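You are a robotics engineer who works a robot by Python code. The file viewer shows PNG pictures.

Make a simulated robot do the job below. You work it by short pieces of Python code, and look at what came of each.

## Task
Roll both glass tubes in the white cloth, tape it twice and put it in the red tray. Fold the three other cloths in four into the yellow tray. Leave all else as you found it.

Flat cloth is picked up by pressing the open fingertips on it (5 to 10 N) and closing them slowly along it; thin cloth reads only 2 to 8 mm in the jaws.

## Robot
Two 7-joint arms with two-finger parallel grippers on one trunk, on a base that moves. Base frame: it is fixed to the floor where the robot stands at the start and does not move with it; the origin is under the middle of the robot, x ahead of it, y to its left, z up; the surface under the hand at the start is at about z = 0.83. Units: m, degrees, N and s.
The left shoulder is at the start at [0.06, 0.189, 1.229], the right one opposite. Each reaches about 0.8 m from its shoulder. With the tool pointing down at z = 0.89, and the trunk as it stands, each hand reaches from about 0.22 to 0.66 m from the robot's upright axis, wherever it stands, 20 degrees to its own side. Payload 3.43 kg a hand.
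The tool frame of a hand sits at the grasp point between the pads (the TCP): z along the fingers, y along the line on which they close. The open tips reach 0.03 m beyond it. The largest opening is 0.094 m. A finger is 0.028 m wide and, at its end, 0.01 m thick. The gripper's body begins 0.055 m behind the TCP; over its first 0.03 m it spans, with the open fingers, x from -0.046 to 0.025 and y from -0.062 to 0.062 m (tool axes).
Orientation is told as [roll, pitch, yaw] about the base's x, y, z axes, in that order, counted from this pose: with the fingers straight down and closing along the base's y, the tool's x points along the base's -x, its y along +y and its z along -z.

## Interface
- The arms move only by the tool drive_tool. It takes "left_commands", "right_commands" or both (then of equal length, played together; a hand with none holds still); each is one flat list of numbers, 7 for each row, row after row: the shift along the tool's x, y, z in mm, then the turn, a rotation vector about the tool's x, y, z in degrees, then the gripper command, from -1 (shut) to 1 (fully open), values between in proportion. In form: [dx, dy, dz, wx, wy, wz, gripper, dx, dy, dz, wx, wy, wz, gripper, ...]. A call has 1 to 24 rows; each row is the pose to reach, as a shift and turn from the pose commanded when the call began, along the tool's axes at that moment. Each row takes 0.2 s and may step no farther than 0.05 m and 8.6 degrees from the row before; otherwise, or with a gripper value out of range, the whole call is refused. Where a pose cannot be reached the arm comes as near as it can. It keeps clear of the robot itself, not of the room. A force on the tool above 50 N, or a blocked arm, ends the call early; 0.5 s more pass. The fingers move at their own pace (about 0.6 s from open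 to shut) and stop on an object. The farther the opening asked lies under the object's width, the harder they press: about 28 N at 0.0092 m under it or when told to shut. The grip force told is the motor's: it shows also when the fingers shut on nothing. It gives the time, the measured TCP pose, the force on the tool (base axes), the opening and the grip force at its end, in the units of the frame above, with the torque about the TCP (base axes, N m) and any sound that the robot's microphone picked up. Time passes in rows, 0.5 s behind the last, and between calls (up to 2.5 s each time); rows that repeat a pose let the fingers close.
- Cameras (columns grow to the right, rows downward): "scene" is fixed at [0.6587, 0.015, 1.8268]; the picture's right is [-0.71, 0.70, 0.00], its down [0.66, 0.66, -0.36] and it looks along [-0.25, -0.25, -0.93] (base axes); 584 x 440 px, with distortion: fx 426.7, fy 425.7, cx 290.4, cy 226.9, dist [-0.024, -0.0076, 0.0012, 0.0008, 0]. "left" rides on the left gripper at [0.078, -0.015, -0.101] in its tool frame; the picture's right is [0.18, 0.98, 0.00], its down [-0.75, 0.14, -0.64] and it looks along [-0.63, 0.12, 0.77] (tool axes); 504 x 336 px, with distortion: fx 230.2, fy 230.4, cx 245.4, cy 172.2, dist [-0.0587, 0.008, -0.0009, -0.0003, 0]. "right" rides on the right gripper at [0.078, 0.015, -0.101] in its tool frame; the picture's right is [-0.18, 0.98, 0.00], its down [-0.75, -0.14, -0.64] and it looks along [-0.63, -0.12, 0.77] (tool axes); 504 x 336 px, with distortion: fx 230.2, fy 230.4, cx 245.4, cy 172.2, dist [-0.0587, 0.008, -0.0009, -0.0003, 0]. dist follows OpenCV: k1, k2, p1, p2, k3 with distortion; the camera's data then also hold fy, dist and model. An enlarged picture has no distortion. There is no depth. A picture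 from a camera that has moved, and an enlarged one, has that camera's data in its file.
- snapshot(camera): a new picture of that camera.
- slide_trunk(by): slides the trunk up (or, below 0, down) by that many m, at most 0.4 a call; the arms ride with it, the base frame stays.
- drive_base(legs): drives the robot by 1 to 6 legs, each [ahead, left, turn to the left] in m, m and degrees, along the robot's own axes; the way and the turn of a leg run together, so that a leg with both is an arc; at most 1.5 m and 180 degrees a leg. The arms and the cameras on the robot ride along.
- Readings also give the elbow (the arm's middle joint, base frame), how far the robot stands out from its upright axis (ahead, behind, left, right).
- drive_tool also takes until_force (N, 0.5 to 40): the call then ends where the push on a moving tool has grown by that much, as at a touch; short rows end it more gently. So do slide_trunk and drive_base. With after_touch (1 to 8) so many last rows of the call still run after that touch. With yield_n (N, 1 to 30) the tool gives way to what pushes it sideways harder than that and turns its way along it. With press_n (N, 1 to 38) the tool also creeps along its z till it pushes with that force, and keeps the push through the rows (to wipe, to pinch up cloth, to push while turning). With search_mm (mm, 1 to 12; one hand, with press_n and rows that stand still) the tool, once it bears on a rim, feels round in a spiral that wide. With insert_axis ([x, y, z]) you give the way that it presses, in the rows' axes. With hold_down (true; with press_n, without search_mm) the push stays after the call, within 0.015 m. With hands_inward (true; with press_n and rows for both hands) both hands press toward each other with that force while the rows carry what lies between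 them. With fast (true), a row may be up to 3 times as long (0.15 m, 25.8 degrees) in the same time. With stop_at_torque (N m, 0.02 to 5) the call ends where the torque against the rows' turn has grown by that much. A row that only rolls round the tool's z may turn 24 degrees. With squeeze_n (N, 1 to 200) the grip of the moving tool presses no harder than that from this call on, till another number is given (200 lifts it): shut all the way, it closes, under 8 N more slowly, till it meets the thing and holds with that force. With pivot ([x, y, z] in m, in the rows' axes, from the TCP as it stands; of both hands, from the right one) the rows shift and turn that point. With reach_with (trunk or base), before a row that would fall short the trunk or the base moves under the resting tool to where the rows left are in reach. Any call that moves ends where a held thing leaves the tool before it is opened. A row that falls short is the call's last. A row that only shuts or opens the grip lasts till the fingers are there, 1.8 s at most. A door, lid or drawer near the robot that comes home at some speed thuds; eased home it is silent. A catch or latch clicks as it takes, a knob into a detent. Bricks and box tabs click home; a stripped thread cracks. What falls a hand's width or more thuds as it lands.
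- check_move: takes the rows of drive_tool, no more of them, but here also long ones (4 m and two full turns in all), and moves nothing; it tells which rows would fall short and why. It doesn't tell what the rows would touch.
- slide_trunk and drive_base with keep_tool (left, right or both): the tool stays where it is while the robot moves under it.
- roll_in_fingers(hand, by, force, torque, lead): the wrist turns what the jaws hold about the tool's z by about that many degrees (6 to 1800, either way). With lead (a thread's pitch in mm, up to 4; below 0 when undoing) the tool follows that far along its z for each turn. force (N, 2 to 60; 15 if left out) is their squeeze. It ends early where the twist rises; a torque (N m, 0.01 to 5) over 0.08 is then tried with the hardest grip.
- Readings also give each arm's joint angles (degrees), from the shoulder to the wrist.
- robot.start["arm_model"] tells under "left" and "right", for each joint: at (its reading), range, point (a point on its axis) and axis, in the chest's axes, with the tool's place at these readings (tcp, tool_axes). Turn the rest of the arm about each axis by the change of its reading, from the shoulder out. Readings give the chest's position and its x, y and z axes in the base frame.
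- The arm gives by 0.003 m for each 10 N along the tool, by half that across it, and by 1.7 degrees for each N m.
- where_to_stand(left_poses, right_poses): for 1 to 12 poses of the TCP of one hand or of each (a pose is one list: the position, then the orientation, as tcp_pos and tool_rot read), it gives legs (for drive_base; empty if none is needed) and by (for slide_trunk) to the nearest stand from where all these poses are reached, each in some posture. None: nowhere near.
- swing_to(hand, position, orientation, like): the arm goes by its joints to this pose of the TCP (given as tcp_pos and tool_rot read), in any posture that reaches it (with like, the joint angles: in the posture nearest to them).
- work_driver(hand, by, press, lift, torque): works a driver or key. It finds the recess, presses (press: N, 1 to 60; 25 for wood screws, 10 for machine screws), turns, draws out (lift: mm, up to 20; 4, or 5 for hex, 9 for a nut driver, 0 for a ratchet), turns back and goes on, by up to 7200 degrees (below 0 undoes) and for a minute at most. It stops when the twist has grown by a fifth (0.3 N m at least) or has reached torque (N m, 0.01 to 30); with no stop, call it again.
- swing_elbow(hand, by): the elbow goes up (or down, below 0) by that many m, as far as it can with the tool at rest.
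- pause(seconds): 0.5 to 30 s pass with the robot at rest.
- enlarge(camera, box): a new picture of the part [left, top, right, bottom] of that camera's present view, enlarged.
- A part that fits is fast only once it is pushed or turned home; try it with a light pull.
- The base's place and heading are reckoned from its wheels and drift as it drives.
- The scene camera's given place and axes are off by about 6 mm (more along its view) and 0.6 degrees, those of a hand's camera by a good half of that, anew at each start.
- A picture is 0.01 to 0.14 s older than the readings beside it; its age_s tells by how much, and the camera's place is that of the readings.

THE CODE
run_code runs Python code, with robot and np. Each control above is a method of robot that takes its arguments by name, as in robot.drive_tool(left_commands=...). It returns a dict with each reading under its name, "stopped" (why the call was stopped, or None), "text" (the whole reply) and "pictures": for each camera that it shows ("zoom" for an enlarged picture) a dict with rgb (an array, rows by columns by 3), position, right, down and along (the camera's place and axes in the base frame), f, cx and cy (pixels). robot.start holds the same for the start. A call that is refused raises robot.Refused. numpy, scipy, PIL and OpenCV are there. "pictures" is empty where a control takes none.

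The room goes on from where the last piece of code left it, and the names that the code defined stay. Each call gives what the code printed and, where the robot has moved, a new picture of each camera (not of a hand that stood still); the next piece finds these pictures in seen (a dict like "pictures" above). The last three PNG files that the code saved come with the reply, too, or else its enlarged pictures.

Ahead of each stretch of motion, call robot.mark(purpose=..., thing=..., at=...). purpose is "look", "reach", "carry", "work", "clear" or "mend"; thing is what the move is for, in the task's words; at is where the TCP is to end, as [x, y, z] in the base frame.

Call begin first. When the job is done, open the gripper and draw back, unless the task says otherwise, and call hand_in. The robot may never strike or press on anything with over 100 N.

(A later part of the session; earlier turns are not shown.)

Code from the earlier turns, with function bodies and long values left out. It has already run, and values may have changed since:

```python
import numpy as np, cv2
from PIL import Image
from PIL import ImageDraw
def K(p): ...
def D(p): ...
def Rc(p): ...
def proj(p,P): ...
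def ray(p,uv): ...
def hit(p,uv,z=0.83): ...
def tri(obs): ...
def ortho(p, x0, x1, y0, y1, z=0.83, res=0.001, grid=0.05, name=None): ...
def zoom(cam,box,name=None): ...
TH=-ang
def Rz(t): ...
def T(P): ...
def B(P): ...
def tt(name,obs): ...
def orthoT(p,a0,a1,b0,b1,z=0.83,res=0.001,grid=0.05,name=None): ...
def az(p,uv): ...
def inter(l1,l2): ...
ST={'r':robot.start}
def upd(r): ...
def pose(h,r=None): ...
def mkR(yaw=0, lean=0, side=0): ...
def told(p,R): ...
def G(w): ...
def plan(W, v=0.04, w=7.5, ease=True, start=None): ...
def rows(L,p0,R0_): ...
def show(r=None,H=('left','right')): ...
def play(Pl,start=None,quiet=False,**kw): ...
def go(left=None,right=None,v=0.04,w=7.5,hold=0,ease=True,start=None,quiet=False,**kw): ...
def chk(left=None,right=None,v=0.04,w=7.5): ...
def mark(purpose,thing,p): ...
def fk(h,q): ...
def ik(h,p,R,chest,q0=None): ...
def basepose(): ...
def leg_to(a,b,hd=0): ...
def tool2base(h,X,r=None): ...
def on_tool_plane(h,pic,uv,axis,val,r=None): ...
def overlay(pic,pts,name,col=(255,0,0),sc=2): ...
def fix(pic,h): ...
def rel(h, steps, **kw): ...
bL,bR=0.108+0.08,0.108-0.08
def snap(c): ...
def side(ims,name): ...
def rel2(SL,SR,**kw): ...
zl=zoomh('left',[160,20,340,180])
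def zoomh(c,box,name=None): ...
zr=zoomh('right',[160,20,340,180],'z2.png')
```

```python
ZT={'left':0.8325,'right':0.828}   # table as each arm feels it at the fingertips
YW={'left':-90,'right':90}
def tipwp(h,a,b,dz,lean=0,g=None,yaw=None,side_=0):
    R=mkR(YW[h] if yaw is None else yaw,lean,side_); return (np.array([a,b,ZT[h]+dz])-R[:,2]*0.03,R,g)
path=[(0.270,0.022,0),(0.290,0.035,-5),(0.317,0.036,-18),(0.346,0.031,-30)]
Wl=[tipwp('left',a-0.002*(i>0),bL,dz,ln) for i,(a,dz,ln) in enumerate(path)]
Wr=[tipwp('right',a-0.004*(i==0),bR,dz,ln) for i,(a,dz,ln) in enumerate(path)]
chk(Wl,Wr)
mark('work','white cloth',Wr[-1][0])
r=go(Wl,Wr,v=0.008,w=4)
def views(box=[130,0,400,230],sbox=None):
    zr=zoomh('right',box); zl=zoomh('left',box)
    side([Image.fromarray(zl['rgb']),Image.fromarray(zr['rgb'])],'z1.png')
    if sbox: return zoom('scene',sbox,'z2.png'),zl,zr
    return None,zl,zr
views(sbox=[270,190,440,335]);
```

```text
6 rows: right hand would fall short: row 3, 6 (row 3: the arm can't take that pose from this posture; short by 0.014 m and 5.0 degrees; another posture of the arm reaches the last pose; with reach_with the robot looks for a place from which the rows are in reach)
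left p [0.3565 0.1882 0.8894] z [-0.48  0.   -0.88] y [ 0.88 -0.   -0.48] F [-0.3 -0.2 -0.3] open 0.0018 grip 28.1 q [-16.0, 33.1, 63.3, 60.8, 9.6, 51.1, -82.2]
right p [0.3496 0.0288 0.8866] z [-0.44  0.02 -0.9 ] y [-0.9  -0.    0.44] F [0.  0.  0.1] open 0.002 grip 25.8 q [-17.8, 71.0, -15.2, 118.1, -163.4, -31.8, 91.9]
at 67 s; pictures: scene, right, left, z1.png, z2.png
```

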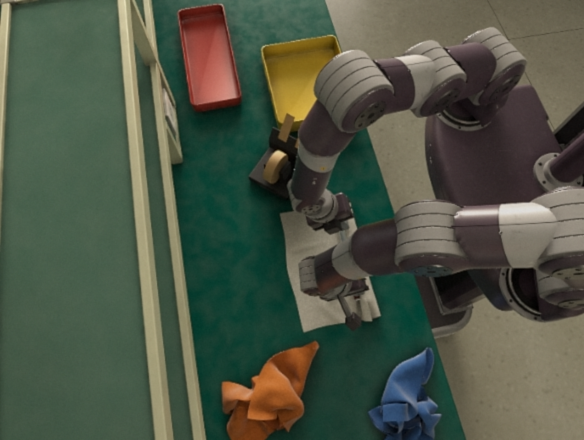

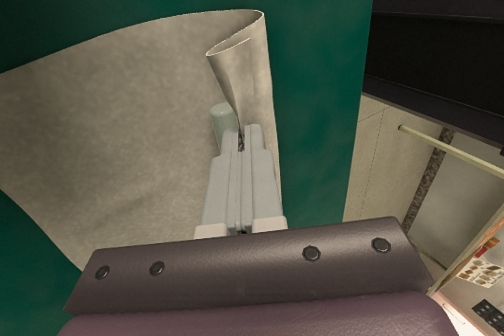

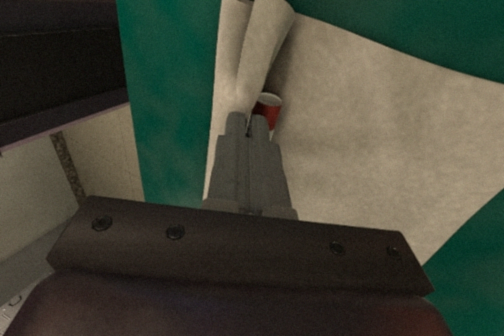

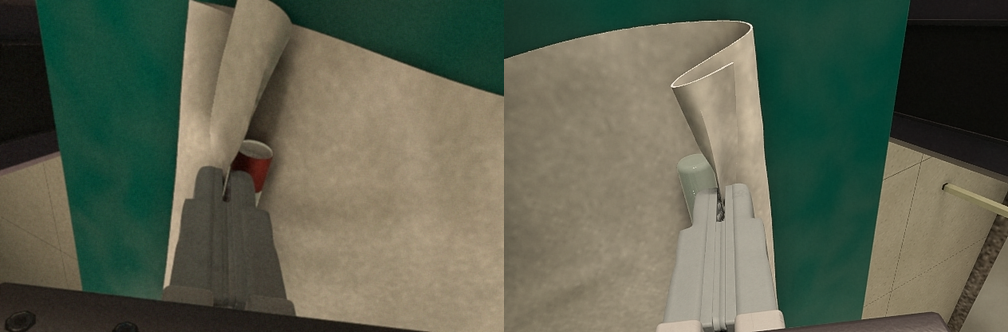

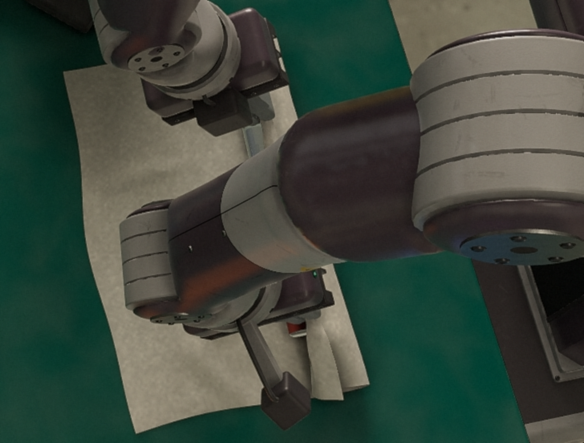

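```python
zs=zoom('scene',[330,275,410,335],'z2.png'); zl=zoomh('left',[190,0,350,130]); zr=zoomh('right',[160,0,320,130])
side([Image.fromarray(zl['rgb']),Image.fromarray(zr['rgb'])],'z1.png')
def onb(pic,uv,b):
    o=T(pic['position']); d=T(ray(pic,uv)); t=(b-o[1])/d[:,1]; return o+d*t[:,None]
def section(pic,b,a0,a1,z0=0.815,z1=0.90,res=0.0002,grid=0.01):
    As=np.arange(a0,a1,res); Zs=np.arange(z1,z0,-res); Z,A=np.meshgrid(Zs,As,indexing='ij')
    uv=np.nan_to_num(proj(pic,B(np.stack([A,np.full_like(A,b),Z],-1))),nan=-10).astype(np.float32)
    I=Image.fromarray(cv2.remap(np.ascontiguousarray(pic['rgb']),uv[...,0],uv[...,1],cv2.INTER_CUBIC)); d=ImageDraw.Draw(I,'RGBA')
    for a in np.arange(np.ceil(a0/grid)*grid,a1,grid): d.line([((a-a0)/res,0),((a-a0)/res,I.size[1])],fill=(255,255,255,50)); d.text(((a-a0)/res,2),f'{a:.2f}',fill=(255,255,0,255))
    for z in np.arange(np.ceil(z0/grid)*grid,z1,grid): d.line([(0,(z1-z)/res),(I.size[0],(z1-z)/res)],fill=(255,255,255,50)); d.text((2,(z1-z)/res),f'{z:.2f}',fill=(255,255,0,255))
    return I
side([section(zl,0.258,0.27,0.39),section(zr,-0.037,0.27,0.39)],'o1.png')
```

```text
at 67 s; pictures: z2.png, z1.png, o1.png
```

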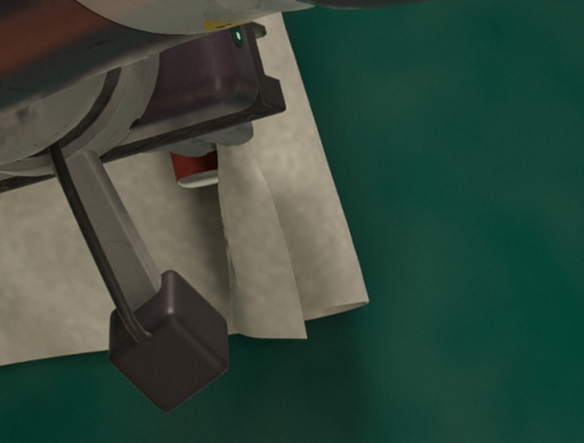

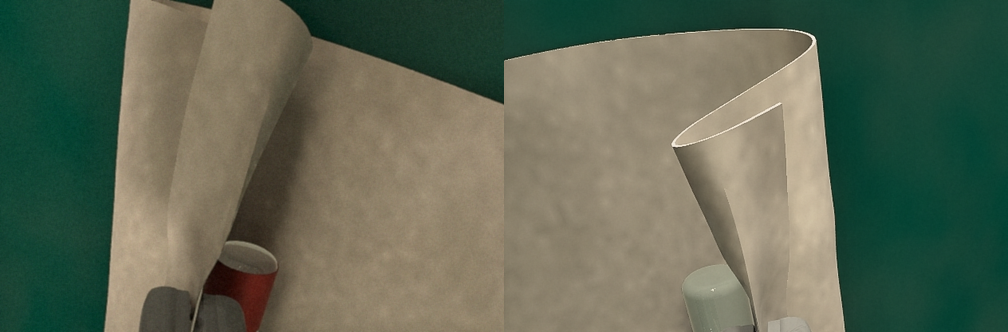

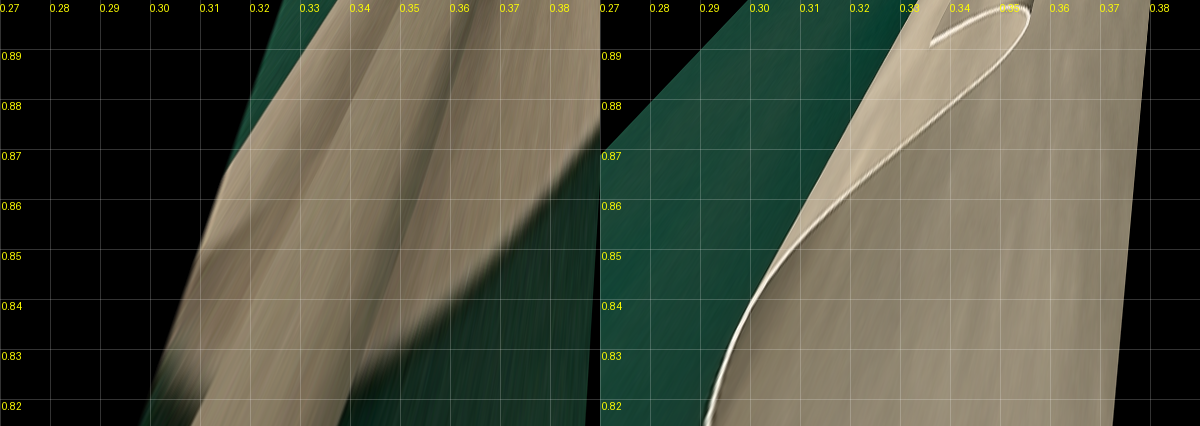

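```python
print('R edge',T(hit(zr,[[312,38]],0.836)),T(hit(zr,[[170,146],[277,104]],0.856)),T(hit(zr,[[170,146],[277,104]],0.865)),'bottom',T(hit(zr,[[0,58],[200,32]],0.828)))
print('small end R',T(hit(zr,[[210,272]],0.84)),'L',T(hit(zl,[[246,257]],0.843)))
print('scene',T(hit(zs,[[368,301]],0.84)),T(hit(zs,[[233,333],[305,338]],0.86)),T(hit(zs,[[5,363]],0.83)),T(hit(zs,[[198,181]],0.84)))
print(ST['r']['text'])
```

```text
R edge [[ 0.2978 -0.0369  0.836 ]] [[ 0.3447 -0.0282  0.856 ]
 [ 0.3191 -0.0296  0.856 ]] [[ 0.3471 -0.0301  0.865 ]
 [ 0.3234 -0.0314  0.865 ]] bottom [[ 0.368  -0.048   0.828 ]
 [ 0.3228 -0.0433  0.828 ]]
small end R [[0.3388 0.0075 0.84  ]] L [[0.3452 0.2079 0.843 ]]
scene [[0.3099 0.2575 0.84  ]] [[0.358  0.2608 0.86  ]
 [0.3368 0.2667 0.86  ]] [[0.4253 0.2518 0.83  ]] [[0.3526 0.2098 0.84  ]]
time: 66.6
left_tcp_pos: [0.4015, -0.0361, 0.8894]
left_tool_rot: [-28.9, 0.0, -123.1]
left_wrist_force: [-0.4, 0.0, -0.3]
left_ft_torque: [0.0, -0.02, 0.0]
left_opening: 0.0018
left_grasp_force: 28.1
left_joint angles: [-16.0, 33.1, 63.3, 60.8, 9.6, 51.1, -82.2]
left_elbow: [0.392, 0.0139, 1.306]
right_tcp_pos: [0.309, -0.166, 0.8866]
right_tool_rot: [26.1, -0.9, 56.7]
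right_wrist_force: [0.0, 0.0, 0.1]
right_ft_torque: [-0.02, -0.02, 0.02]
right_opening: 0.002
right_grasp_force: 25.8
right_joint angles: [-17.8, 71.0, -15.2, 118.1, -163.4, -31.8, 91.9]
right_elbow: [0.3201, -0.2001, 1.3369]
right hand out of reach, approached as far as the arm can: row 16 (row 16: joint 3, 5 at its end (1 is at the shoulder); short by 0.009 m and 3.0 degrees)
left joints allow a turn about the tool's z of: [90.0, -250.0]
right joints allow a turn about the tool's z of: [80.0, -260.0]
trunk travel left (down, up): [-0.798, 0.192]
robot x, y, heading: [0.0849, 0.07, -32.8]
stands out: [0.48, 0.25, 0.27, 0.27]
chest position: [0.0839, 0.0678, 1.2247]
chest axes: [[0.8398, -0.5429, -0.0024], [0.5429, 0.8398, -0.0001], [0.002, -0.0012, 1.0]]
at 67 s; pictures: none, as the robot has not moved
```

```python
def ok(left=None,right=None,v=0.04,w=7.5):
    t=chk(left,right,v,w)['text']; return t.strip().startswith('every row is in reach')
def gos(left=None,right=None,v=0.04,w=7.5,**kw):
    if not ok(left,right,v,w): raise RuntimeError('not in reach, nothing moved')
    return go(left,right,v,w,**kw)
Wl=[tipwp('left',0.343,bL,0.033,-24,0.02),tipwp('left',0.340,bL,0.042,-15,0.03)]
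Wr=[tipwp('right',0.338,bR,0.033,-22,0.02),tipwp('right',0.336,bR,0.042,-15,0.03)]
mark('work','white cloth',Wr[-1][0])
r=gos(Wl,Wr,v=0.006,w=4)
views(sbox=[290,200,420,330]);
```

```text
5 rows: every row is in reach
left p [0.3474 0.1882 0.9035] z [-0.26 -0.   -0.97] y [ 0.97 -0.   -0.26] F [-0.3 -0.1  0.1] open 0.0288 grip 0.0 q [-18.6, 16.3, 72.0, 72.9, 8.6, 33.1, -79.4]
right p [0.344  0.0282 0.899 ] z [-0.27 -0.   -0.96] y [-0.96  0.    0.27] F [0.4 0.  0.1] open 0.0288 grip 0.0 q [-20.4, 64.1, -13.2, 128.2, -160.6, -16.1, 91.3]
at 68 s; pictures: scene, right, left, z1.png, z2.png
```

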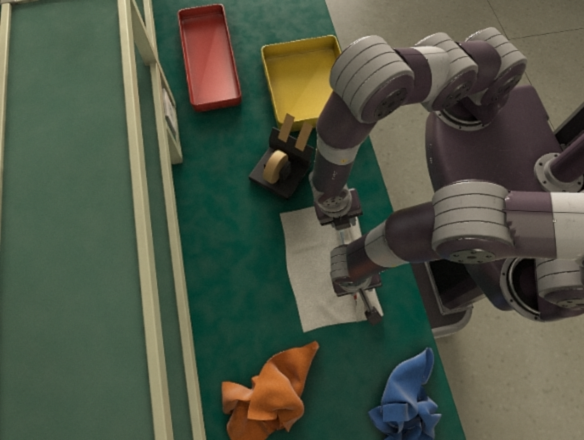

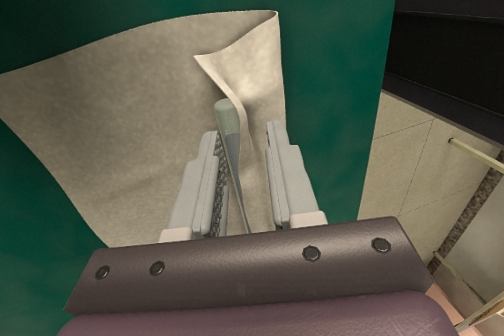

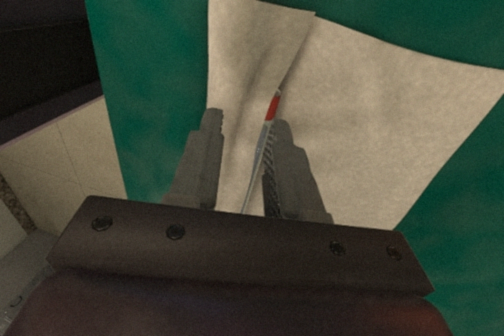

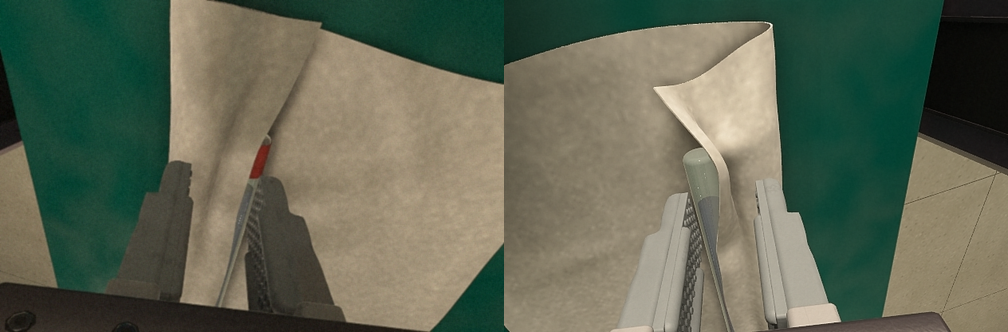

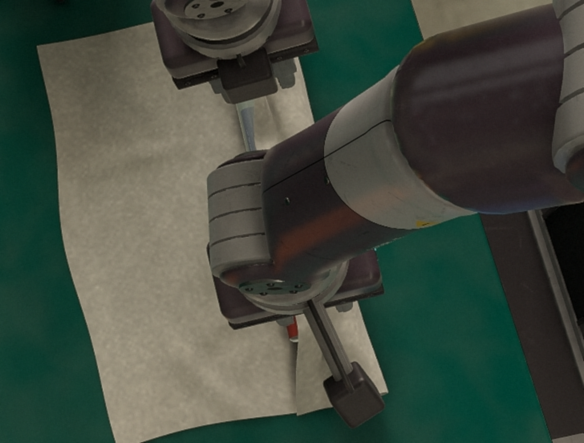

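```python
zl=zoomh('left',[180,60,340,220]); zr=zoomh('right',[160,40,340,240])
side([Image.fromarray(zl['rgb']).resize((756,498),Image.LANCZOS),Image.fromarray(zr['rgb']).resize((756,498),Image.LANCZOS)],'z1.png')
side([orthoT(snap('left'),0.27,0.40,0.04,0.30,z=0.852,res=0.0004,grid=0.02),orthoT(snap('right'),0.27,0.40,-0.08,0.18,z=0.848,res=0.0004,grid=0.02)],'o1.png')
zs=zoom('scene',[315,205,385,260],'z2.png')
```

```text
at 68 s; pictures: z1.png, o1.png, z2.png
```

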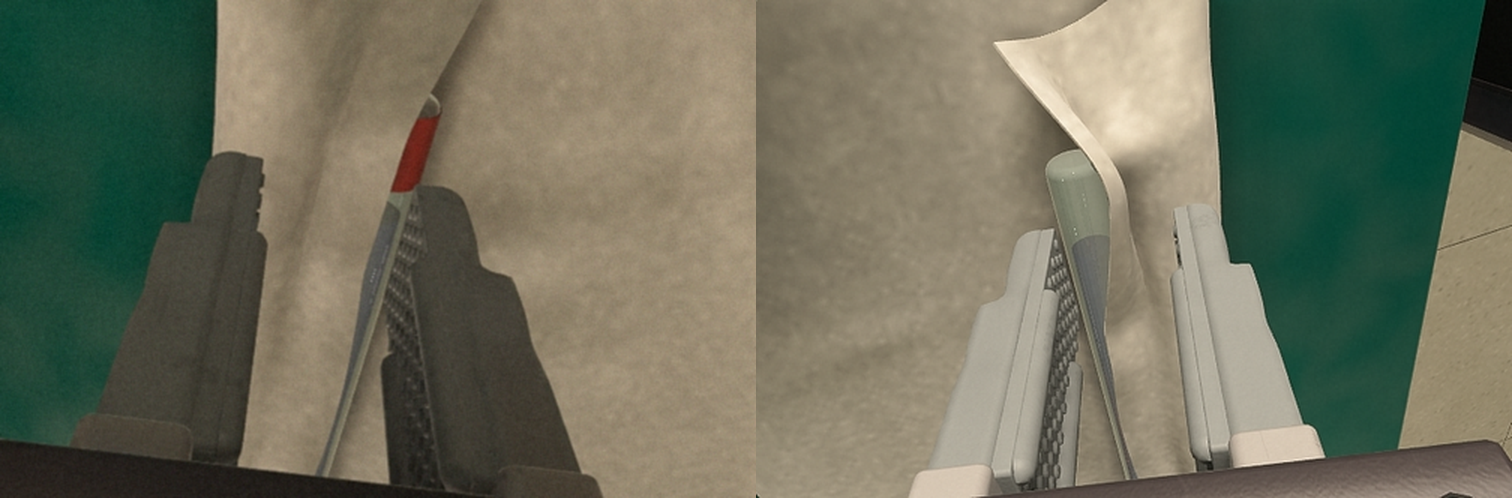

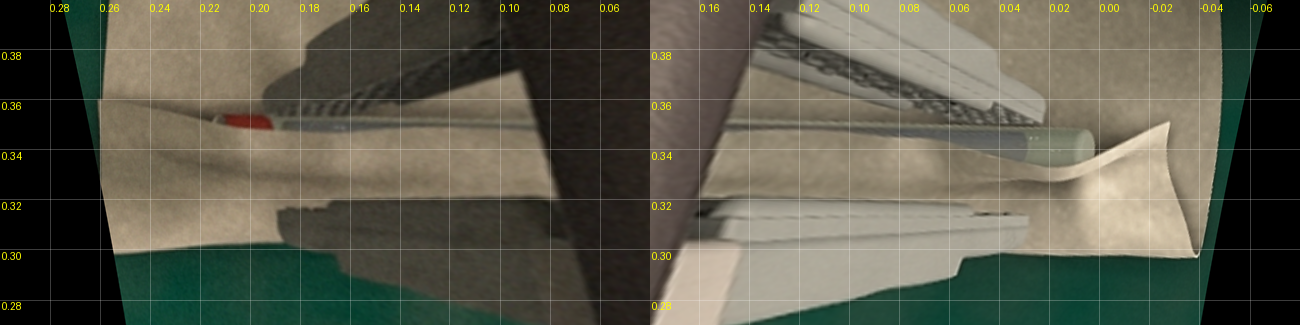

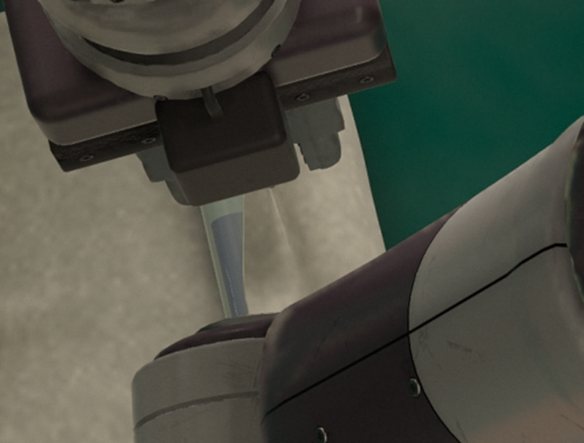

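```python
def chestT():
    r=ST['r']; return T(r['chest position']), Rz(TH).T@np.array(r['chest axes'])
def fkT(h,q):
    c,A=chestT(); a,b,pts=fk(h,q); return c+A@a, A@b, c+pts@A.T
def ikT(h,p,R,q0=None,shift=(0,0,0)):
    c,A=chestT(); return ik(h,A.T@(np.array(p)-c-shift),A.T@R,np.zeros(3),q0)
qn=np.array(ST['r']['right_joint angles']); print(fkT('right',qn)[0],pose('right')[0])
tgt=np.array([0.315,bR,0.92]); q1,e=ikT('right',tgt,mkR(90),[-24,25,52,100,0,8,-66]); print(q1,e)
for t in np.linspace(0,1,9):
    p,R,_=fkT('right',qn+(q1-qn)*t); print(p.round(3),(p+R[:,2]*0.03).round(3),R[:,2].round(2),R[:,0].round(2))
```

```text
[0.2281 0.3567 0.9011] [0.344  0.0282 0.899 ]
[  96.    8.   69.  128.    0.  -25. -121.] 0.0
[0.228 0.357 0.901] [0.225 0.35  0.872] [-0.11 -0.24 -0.97] [ 0.91 -0.41  0.  ]
[0.271 0.33  0.912] [0.263 0.325 0.884] [-0.26 -0.19 -0.95] [ 0.83 -0.55 -0.11]
[0.308 0.304 0.921] [0.297 0.302 0.893] [-0.36 -0.06 -0.93] [ 0.71 -0.67 -0.23]
[0.342 0.275 0.928] [0.331 0.278 0.9  ] [-0.37  0.11 -0.92] [ 0.58 -0.75 -0.32]
[0.373 0.237 0.931] [0.364 0.244 0.903] [-0.28  0.24 -0.93] [ 0.46 -0.81 -0.35]
[0.393 0.187 0.931] [0.389 0.196 0.903] [-0.14  0.3  -0.94] [ 0.36 -0.87 -0.33]
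[0.395 0.128 0.928] [0.395 0.135 0.899] [-0.01  0.25 -0.97] [ 0.25 -0.94 -0.24]
[0.369 0.07  0.923] [0.371 0.074 0.894] [ 0.05  0.13 -0.99] [ 0.13 -0.98 -0.12]
[0.317 0.028 0.92 ] [0.317 0.029 0.89 ] [ 0.  0. -1.] [ 0.01 -1.   -0.  ]
at 68 s; pictures: none, as the robot has not moved
```

```python
def chestT():
    r=ST['r']; return T(r['chest position']), Rz(TH).T@np.array(r['chest axes']).T
print(fkT('right',qn)[0],pose('right')[0],fkT('left',ST['r']['left_joint angles'])[0],pose('left')[0])
tgt=np.array([0.315,bR,0.92]); q1,e=ikT('right',tgt,mkR(90),[-24,40,25,115,0,8,-66]); print(q1,e)
for t in np.linspace(0,1,9):
    p,R,_=fkT('right',qn+(q1-qn)*t); print(p.round(3),(p+R[:,2]*0.03).round(3),R[:,2].round(2),R[:,0].round(2))
```

```text
[0.3437 0.0289 0.9   ] [0.344  0.0282 0.899 ] [0.3462 0.1889 0.9042] [0.3474 0.1882 0.9035]
[-27.  34.  30. 123.  -0.  -6. -63.] 0.0
[0.344 0.029 0.9  ] [0.336 0.029 0.871] [-0.26 -0.   -0.96] [-0. -1.  0.]
[0.339 0.047 0.904] [0.331 0.049 0.875] [-0.24  0.08 -0.97] [-0.01 -1.   -0.08]
[0.338 0.06  0.908] [0.332 0.064 0.878] [-0.2   0.13 -0.97] [-0.02 -0.99 -0.13]
[0.339 0.066 0.91 ] [0.335 0.071 0.881] [-0.15  0.16 -0.98] [-0.02 -0.99 -0.16]
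[0.34  0.066 0.912] [0.337 0.071 0.883] [-0.09  0.16 -0.98] [-0.01 -0.99 -0.16]
[0.338 0.061 0.914] [0.337 0.065 0.884] [-0.05  0.14 -0.99] [-0.01 -0.99 -0.14]
[0.333 0.051 0.915] [0.333 0.054 0.885] [-0.02  0.1  -1.  ] [-0.  -1.  -0.1]
[0.323 0.039 0.916] [0.323 0.04  0.886] [-0.01  0.04 -1.  ] [-0.   -1.   -0.04]
[0.309 0.026 0.918] [0.309 0.026 0.888] [-0.02 -0.01 -1.  ] [ 0.   -1.    0.01]
at 68 s; pictures: none, as the robot has not moved
```

```python
tgt=np.array([0.39,0.01,0.925]); q1,e=ikT('right',tgt,mkR(90),[-17,40,25,110,0,12,-73]); print(q1,e)
print([fkT('right',qn+(q1-qn)*t)[0].round(3) for t in (0.25,0.5,0.75)])
mark('mend','white cloth',tgt)
tp=told(tgt,mkR(90))
r=upd(robot.swing_to(hand='right',position=tp[:3],orientation=tp[3:],like=[float(x) for x in q1])); show()
if abs(r['right_joint angles'][4])<60:
    r=upd(robot.drive_base(legs=[[-0.08,0,0]])); show(); print(basepose())
zs=zoom('scene',[270,190,440,335],'z2.png')
```

```text
[-18.  37.  26. 112.   0.   6. -73.] 0.0
[array([0.376, 0.052, 0.905]), array([0.403, 0.042, 0.911]), array([0.405, 0.019, 0.917])]
left p [0.3475 0.1881 0.9036] z [-0.26 -0.   -0.97] y [ 0.97 -0.   -0.26] F [-0.1 -0.2  0.1] open 0.0288 grip 0.0 q [-18.6, 18.5, 68.7, 75.4, 8.9, 31.7, -79.8]
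right p [0.3883 0.0103 0.9252] z [ 0.02  0.01 -1.  ] y [-1.    0.   -0.02] F [ 0.1 -0.1  0.3] open 0.0288 grip 0.1 q [-18.0, 64.6, -27.7, 141.8, -72.4, 0.1, 0.7]
at 72 s; pictures: scene, right, z2.png
```

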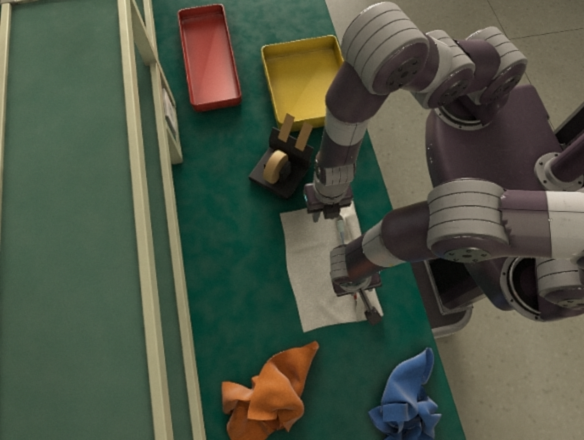

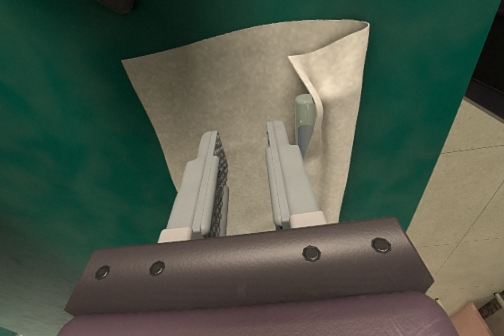

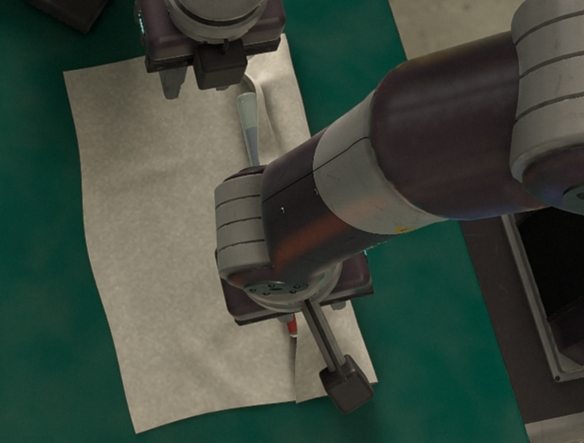

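```python
r=upd(robot.drive_base(legs=[[-0.08,0,0]])); print(basepose())
print(r['right_elbow'])
r=upd(robot.swing_elbow(hand='right',by=-0.03)); show(); print(r['text'][-600:])
```

```text
(array([-0.0524,  0.0979]), np.float64(-0.03773618087398489))
[0.2189, -0.1473, 1.4]
left p [0.266  0.1875 0.9036] z [-0.26 -0.   -0.97] y [ 0.97 -0.   -0.26] F [-0.2 -0.4 -0.1] open 0.0288 grip 0.1 q [-18.6, 18.5, 68.7, 75.4, 8.9, 31.7, -79.8]
right p [0.307  0.0094 0.9249] z [ 0.02  0.01 -1.  ] y [-1.    0.   -0.02] F [ 0.1 -0.1  0.1] open 0.0288 grip 0.1 q [-18.0, 63.8, -25.9, 140.9, -72.4, 0.0, 0.6]
[0.2627, -0.1592, 0.9249]
right_tool_rot: [-1.0, -0.3, 56.9]
right_wrist_force: [0.0, -0.1, 0.1]
right_ft_torque: [0.0, -0.01, 0.01]
right_opening: 0.0288
right_grasp_force: 0.1
right_joint angles: [-18.0, 63.8, -25.9, 140.9, -72.4, 0.0, 0.6]
right_elbow: [0.2191, -0.1469, 1.401]
right hand out of reach, approached as far as the arm can: row 1
trunk travel left (down, up): [-0.799, 0.191]
robot x, y, heading: [0.0094, 0.1106, -33.0]
stands out: [0.42, 0.26, 0.27, 0.27]
chest position: [0.0145, 0.112, 1.2264]
chest axes: [[0.8395, -0.5433, -0.0018], [0.5433, 0.8395, 0.0], [0.0016, -0.001, 1.0]]
at 74 s; pictures: scene, right, left
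```

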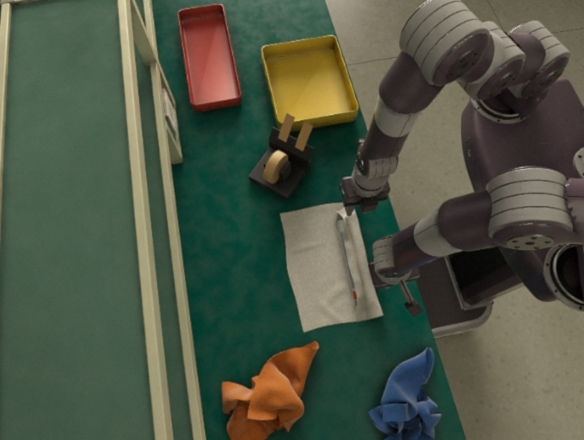

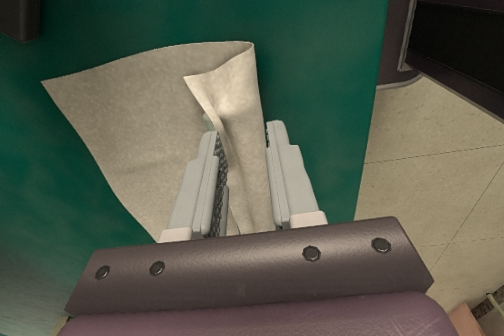

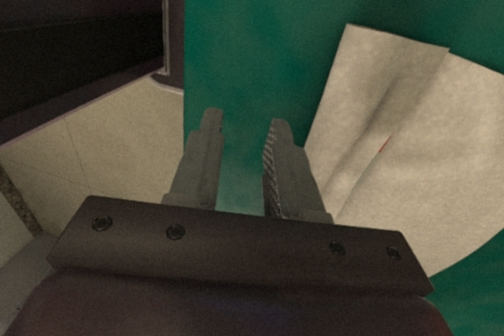

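```python
qn=np.array(ST['r']['right_joint angles'])
tgt=np.array([0.306,0.035,0.905])
for j3 in (40,55,70):
    q1,e=ikT('right',tgt,mkR(90),[-22,25,j3,90,0,15,-68]); print(q1,e)
q1,e=ikT('right',tgt,mkR(90),[-22,25,55,90,0,15,-68])
for t in np.linspace(0,1,7):
    p,R,_=fkT('right',qn+(q1-qn)*t); print((p+R[:,2]*0.03).round(3),R[:,2].round(2))
zs=zoom('scene',[270,190,440,335]); S2=zs
orthoT(zs,0.26,0.52,-0.08,0.30,z=0.848,res=0.0005,grid=0.02,name='o1.png');
```

```text
[-22.  29.  47.  94.   0.  10. -68.] 0.0
[-22.  25.  55.  89.   0.  12. -68.] 0.0
[-22.  20.  62.  83.   0.  15. -68.] 0.0
[0.307 0.011 0.896] [ 0.02  0.01 -1.  ]
[0.321 0.012 0.897] [ 0.04 -0.02 -1.  ]
[0.328 0.013 0.896] [ 0.05 -0.04 -1.  ]
[0.328 0.014 0.893] [ 0.04 -0.05 -1.  ]
[0.322 0.018 0.887] [ 0.03 -0.05 -1.  ]
[0.312 0.023 0.879] [ 0.01 -0.04 -1.  ]
[0.298 0.031 0.87 ] [-0.02 -0.01 -1.  ]
at 74 s; pictures: o1.png
```

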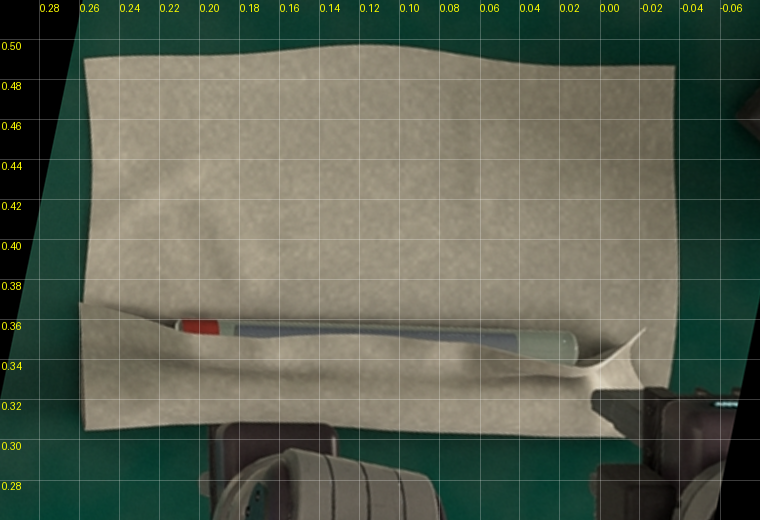

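```python
tgt=np.array([0.306,0.035,0.905]); q1,e=ikT('right',tgt,mkR(90),[-22,22,65,85,0,15,-68])
mark('reach','white cloth',tgt)
tp=told(tgt,mkR(90))
r=upd(robot.swing_to(hand='right',position=tp[:3],orientation=tp[3:],like=[float(x) for x in q1])); show()
RC5,LC5=snap('right'),snap('left')
side([orthoT(LC5,0.27,0.40,0.04,0.30,z=0.850,res=0.0004,grid=0.02),orthoT(RC5,0.27,0.40,-0.08,0.18,z=0.846,res=0.0004,grid=0.02)],'o1.png')
```

```text
left p [0.2657 0.1876 0.9037] z [-0.26 -0.   -0.97] y [ 0.97 -0.   -0.26] F [-0.1 -0.2 -0.1] open 0.0288 grip 0.1 q [-18.6, 18.7, 68.8, 75.3, 9.0, 31.6, -79.8]
right p [0.307  0.0355 0.9047] z [ 0. -0. -1.] y [-1.  0. -0.] F [-0.1  0.1  0.3] open 0.0288 grip 0.1 q [-22.4, 66.7, -22.7, 135.1, -13.6, 0.6, -53.9]
at 77 s; pictures: scene, right, o1.png
```

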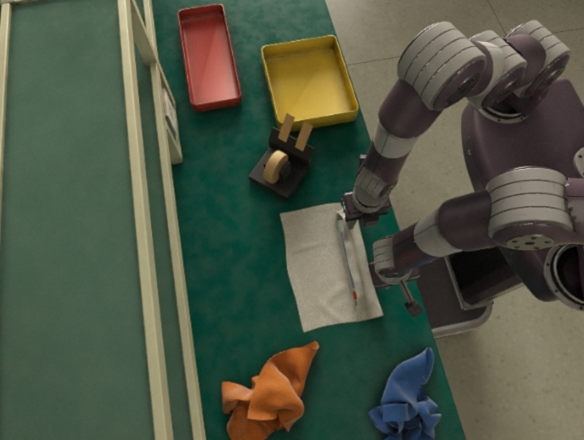

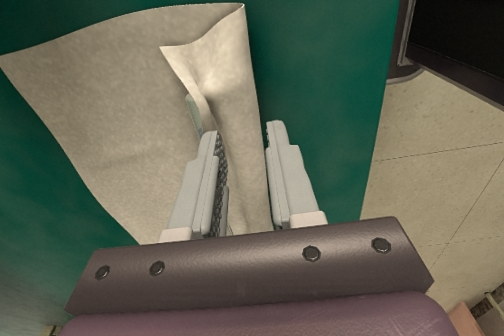

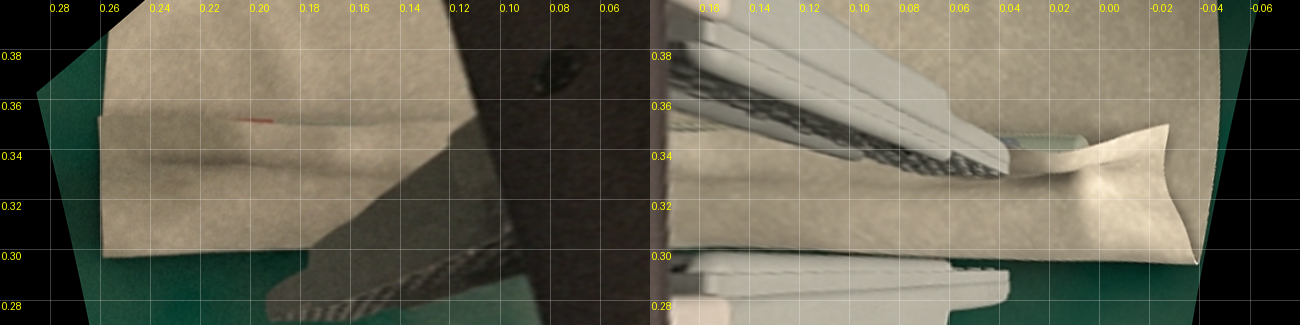

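```python
r=upd(robot.swing_elbow(hand='right',by=-0.05)); show(r,['right'])
bL,bR=0.18,0.035
Wl=[tipwp('left',0.29,bL,0.044,-6,0.012),tipwp('left',0.305,bL,0.031,0,0.008)]
Wr=[tipwp('right',0.303,bR,0.040,0,0.012),tipwp('right',0.301,bR,0.031,0,0.008)]
mark('reach','white cloth',Wr[-1][0])
r=gos(Wl,Wr,v=0.015,w=5)
mark('work','white cloth',Wr[-1][0]+[0.036,0,0])
S_=[([0,0,0],0.008)]*4+[([0.004*i,0,0],0.008) for i in range(1,10)]
r=rel2(S_,S_,press_n=3)
views(sbox=[290,200,420,330]);
```

```text
right p [0.3068 0.0357 0.9046] z [ 0. -0. -1.] y [-1.  0. -0.] F [-0.1 -0.1  0.4] open 0.0288 grip 0.0 q [-22.5, 66.5, -22.3, 135.0, -13.3, 0.5, -54.2]
5 rows: every row is in reach
left p [0.3052 0.1804 0.8938] z [-0.01 -0.01 -1.  ] y [ 1.   -0.   -0.01] F [-0.3 -0.2  0.2] open 0.0077 grip 0.0 q [-20.4, 16.9, 71.6, 75.2, 1.1, 16.4, -70.7]
right p [0.3019 0.0349 0.8884] z [ 0.  0. -1.] y [-1.  0. -0.] F [-0.1  0.   0.3] open 0.0077 grip 0.1 q [-22.5, 72.0, -27.5, 137.0, -3.3, -1.9, -64.1]
left p [0.3048 0.1798 0.8929] z [-0.   -0.01 -1.  ] y [ 1. -0. -0.] F [-0.3 -0.1  0.1] open 0.0077 grip 0.0 q [-20.5, 17.0, 71.6, 75.1, 1.0, 16.3, -70.5]
right p [0.3018 0.0353 0.8887] z [ 0.  0. -1.] y [-1.  0. -0.] F [0.  0.  0.3] open 0.0077 grip 0.0 q [-22.6, 71.9, -27.4, 136.9, -3.5, -1.8, -63.8]
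at 79 s; pictures: scene, right, left, z1.png, z2.png
```

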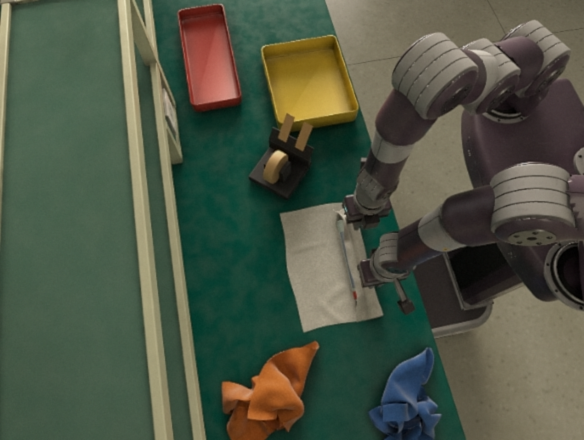

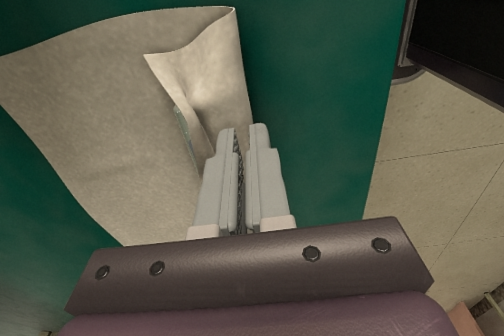

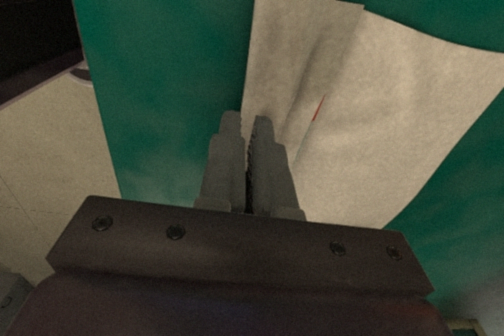

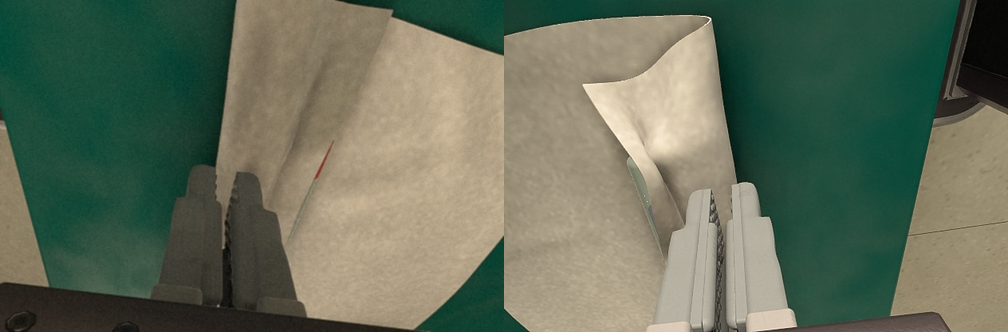

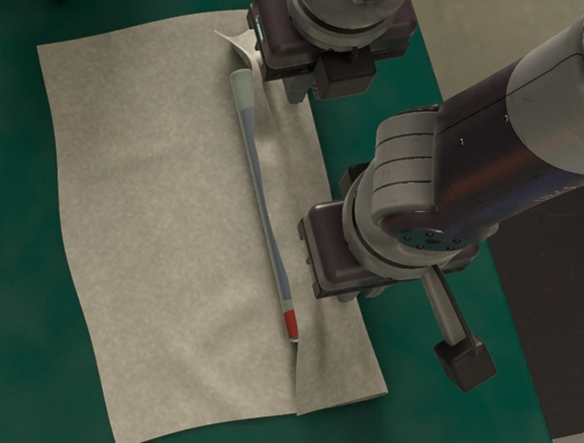

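```python
print(r['text'])
```

```text
time: 79.2
left_tcp_pos: [0.3536, -0.015, 0.8929]
left_tool_rot: [-0.2, -0.3, -123.0]
left_wrist_force: [-0.3, 0.1, 0.1]
left_ft_torque: [-0.01, -0.04, 0.0]
left_opening: 0.0077
left_grasp_force: 0.0
left_joint angles: [-20.5, 17.0, 71.6, 75.1, 1.0, 16.3, -70.5]
left_elbow: [0.288, 0.0739, 1.3491]
right_tcp_pos: [0.2724, -0.1346, 0.8887]
right_tool_rot: [-0.2, -0.2, 57.0]
right_wrist_force: [0.0, 0.0, 0.3]
right_ft_torque: [0.0, 0.0, 0.01]
right_opening: 0.0077
right_grasp_force: 0.0
right_joint angles: [-22.6, 71.9, -27.4, 136.9, -3.5, -1.8, -63.8]
right_elbow: [0.2431, -0.1289, 1.366]
right hand out of reach, approached as far as the arm can: row 1 (row 1: joint 3 at its end (1 is at the shoulder); short by 0.0 m and 0.0 degrees)
left joints allow a turn about the tool's z of: [100.0, -240.0]
right joints allow a turn about the tool's z of: [240.0, -140.0]
trunk travel left (down, up): [-0.8, 0.19]
robot x, y, heading: [0.0094, 0.1106, -33.0]
stands out: [0.42, 0.26, 0.27, 0.28]
chest position: [0.0144, 0.1123, 1.2274]
chest axes: [[0.8395, -0.5434, -0.0016], [0.5434, 0.8395, -0.0001], [0.0014, -0.0008, 1.0]]
at 79 s; pictures: none, as the robot has not moved
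```

```python
mark('mend','white cloth',pose('right')[0])
r=upd(robot.slide_trunk(by=-0.09,keep_tool='both')); show(); print(r['chest position'])
W_=lambda h:[(pose(h)[0]+[0,0,-0.008],None,None),(pose(h)[0]+[0.04,0,-0.008],None,None)]
c=chk(W_('left'),W_('right'),v=0.005)
```

```text
left p [0.3051 0.1801 0.8925] z [-0.  0. -1.] y [ 1. -0. -0.] F [-0.2 -0.1  0. ] open 0.0077 grip 0.1 q [-20.8, 13.1, 72.7, 75.7, -0.5, 18.6, -68.8]
right p [0.3017 0.0346 0.8886] z [ 0.    0.01 -1.  ] y [-1.  0. -0.] F [-0.2 -0.1  0.3] open 0.0077 grip 0.0 q [-22.1, 68.8, -26.9, 138.3, -46.5, -0.9, -21.3]
[0.0144, 0.1126, 1.212]
11 rows: right hand would fall short: row 8, 9, 10, 11 (row 8: joint 5 at its end (1 is at the shoulder); short by 0.004 m and 0.0 degrees; another posture of the arm reaches the last pose; with reach_with the robot looks for a place from which the rows are in reach)
at 82 s; pictures: scene
```

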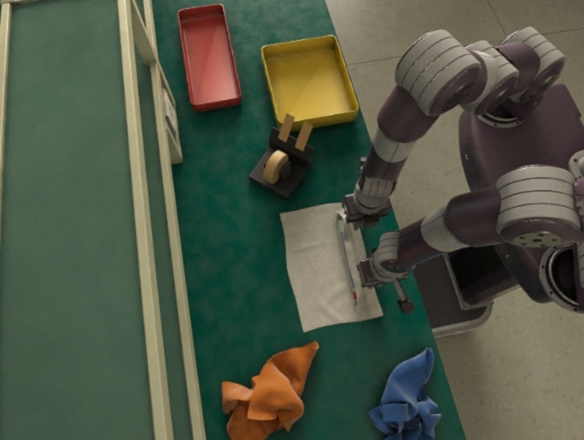

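```python
qn=np.array(ST['r']['right_joint angles'])
tgt=np.array([0.305,0.035,0.995]); q1,e=ikT('right',tgt,mkR(90),[-22,10,45,100,0,25,-68]); print(q1,e)
for t in np.linspace(0,1,5):
    p,R,_=fkT('right',qn+(q1-qn)*t); print((p+R[:,2]*0.03).round(3),R[:,2].round(2))
mark('mend','white cloth',tgt)
tp=told(tgt,mkR(90))
r=upd(robot.swing_to(hand='right',position=tp[:3],orientation=tp[3:],like=[float(x) for x in q1])); show(); print(r['text'][-500:])
```

```text
[-22.   9.  45. 101.   0.  24. -68.] 0.0
[0.301 0.036 0.859] [ 0.    0.01 -1.  ]
[0.325 0.029 0.894] [ 0.05 -0.04 -1.  ]
[0.331 0.025 0.926] [ 0.06 -0.06 -1.  ]
[0.325 0.027 0.951] [ 0.04 -0.05 -1.  ]
[0.309 0.036 0.969] [ 0.02  0.01 -1.  ]
left p [0.3049 0.1799 0.8919] z [-0.  0. -1.] y [ 1. -0. -0.] F [-0.4 -0.4 -0.2] open 0.0077 grip 0.0 q [-20.8, 12.9, 69.4, 79.3, -0.6, 18.5, -68.7]
right p [0.3056 0.0354 0.9941] z [-0.01  0.   -1.  ] y [-1.   -0.    0.01] F [-0.2 -0.2 -0.2] open 0.0077 grip 0.0 q [-22.4, 45.2, -22.6, 139.9, 0.6, 17.7, -68.2]
 [0.3, -0.1, 57.1]
right_wrist_force: [-0.3, -0.1, -0.2]
right_ft_torque: [0.0, -0.04, 0.0]
right_opening: 0.0077
right_grasp_force: 0.0
right_joint angles: [-22.4, 45.2, -22.6, 139.9, 0.6, 17.7, -68.2]
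right_elbow: [0.1618, -0.1149, 1.4481]
trunk travel left (down, up): [-0.774, 0.216]
robot x, y, heading: [0.0094, 0.1106, -33.0]
stands out: [0.41, 0.26, 0.27, 0.28]
chest position: [0.0139, 0.1123, 1.202]
chest axes: [[0.8395, -0.5433, -0.0014], [0.5433, 0.8395, 0.0001], [0.0011, -0.0008, 1.0]]
at 84 s; pictures: scene, right
```

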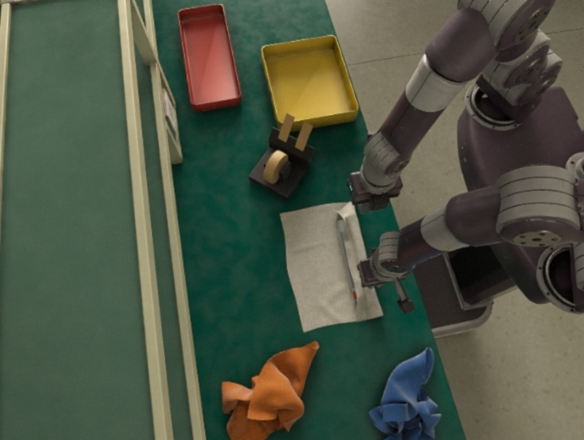

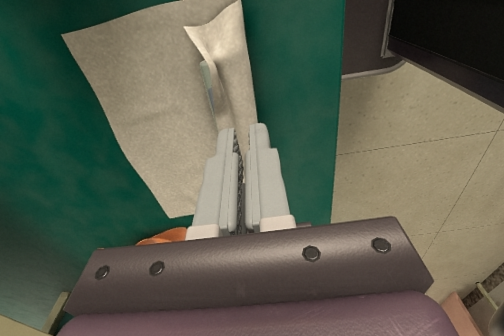

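```python
mark('reach','white cloth',[0.305,0.035,0.894])
r=upd(robot.slide_trunk(by=-0.098,keep_tool='left')); show(); print(r['chest position'])
W_=lambda h:[(pose(h)[0]+[0,0,-0.012],None,None),(pose(h)[0]+[0.04,0,-0.012],None,None)]
c=chk(W_('left'),W_('right'),v=0.005)
```

```text
left p [0.305  0.1801 0.8928] z [-0.  0. -1.] y [ 1. -0. -0.] F [-0.2 -0.1 -0.1] open 0.0077 grip 0.1 q [-20.7, -2.9, 62.7, 89.3, -0.1, 31.1, -69.3]
right p [0.3062 0.0356 0.8967] z [-0.01  0.   -1.  ] y [-1.   -0.    0.01] F [0.1 0.1 0.4] open 0.0077 grip 0.1 q [-22.3, 45.8, -24.1, 140.5, 0.5, 18.0, -68.2]
[0.014, 0.1126, 1.1037]
12 rows: every row is in reach
at 86 s; pictures: scene, right
```

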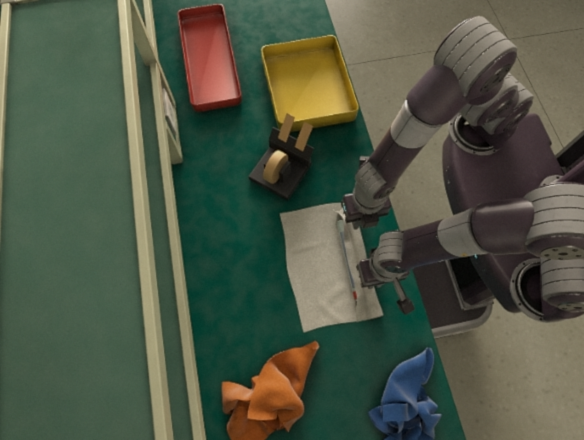

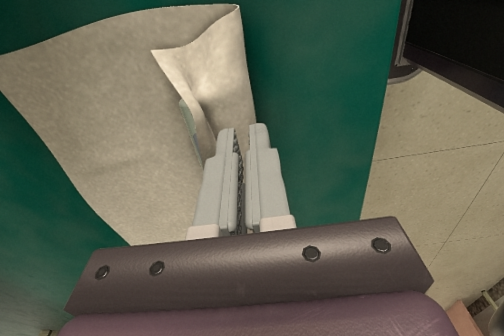

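```python
mark('work','white cloth',[0.338,bR,0.883])
SL=[([0,0,-0.001],0.008),([0,0,-0.002],0.008)]+[([0,0,-0.002],0.008)]*3+[([0.004*i,0,-0.002],0.008) for i in range(1,10)]
SR=[([-0.003,0,-0.005],0.008),([-0.005,0,-0.009],0.008)]+[([-0.005,0,-0.009],0.008)]*3+[([-0.005+0.004*i,0,-0.009],0.008) for i in range(1,10)]
r=rel2(SL,SR,press_n=3)
print([l for l in r['text'].split('\n') if 'reach' in l or 'press' in l])
views(sbox=[290,200,420,330]);
```

```text
left p [0.3409 0.1797 0.8892] z [-0.01  0.   -1.  ] y [ 1.   -0.   -0.01] F [-0.3 -0.6  2.2] open 0.0077 grip 0.6 q [-18.6, 4.5, 59.7, 81.9, 0.0, 34.1, -71.6]
right p [0.3366 0.0354 0.8819] z [-0.01 -0.   -1.  ] y [-1.   -0.    0.01] F [-0.7 -0.1  2.5] open 0.0077 grip 0.0 q [-20.4, 50.6, -23.6, 133.3, 0.4, 20.0, -70.1]
[]
at 90 s; pictures: scene, right, left, z1.png, z2.png
```

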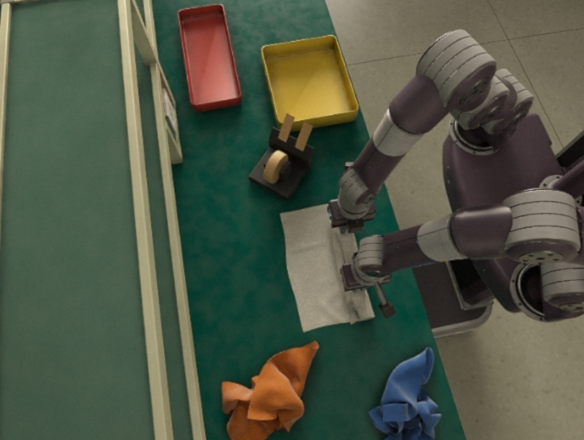

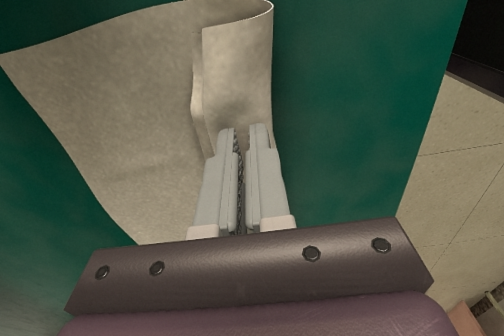

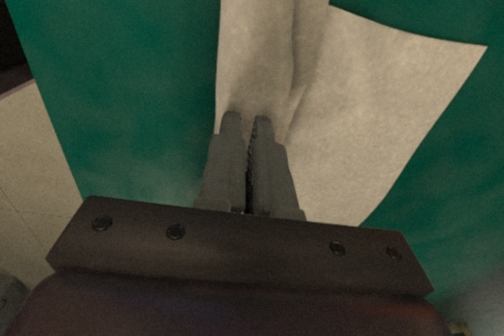

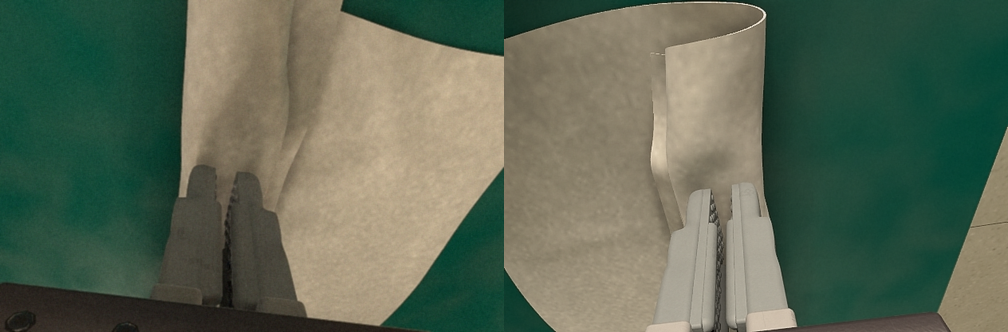

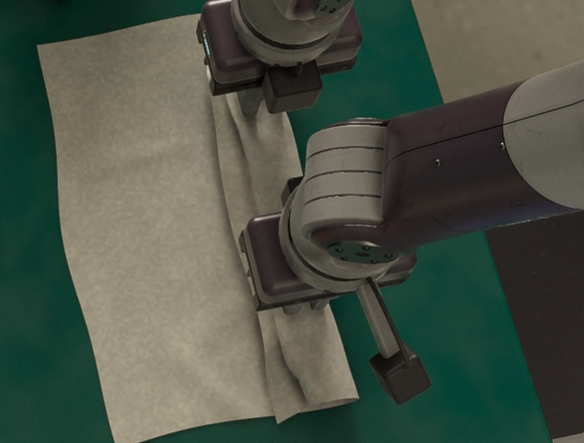

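```python
zl=zoomh('left',[190,0,370,160]); zr=zoomh('right',[140,0,320,170])
side([Image.fromarray(zl['rgb']).resize((756,498),Image.LANCZOS),Image.fromarray(zr['rgb']).resize((756,498),Image.LANCZOS)],'z1.png')
zs=zoom('scene',[320,275,390,335],'z2.png')
zs2=zoom('scene',[270,190,420,335])
orthoT(zs2,0.29,0.52,-0.08,0.30,z=0.845,res=0.0004,grid=0.02,name='o1.png');
```

```text
at 90 s; pictures: z1.png, z2.png, o1.png
```

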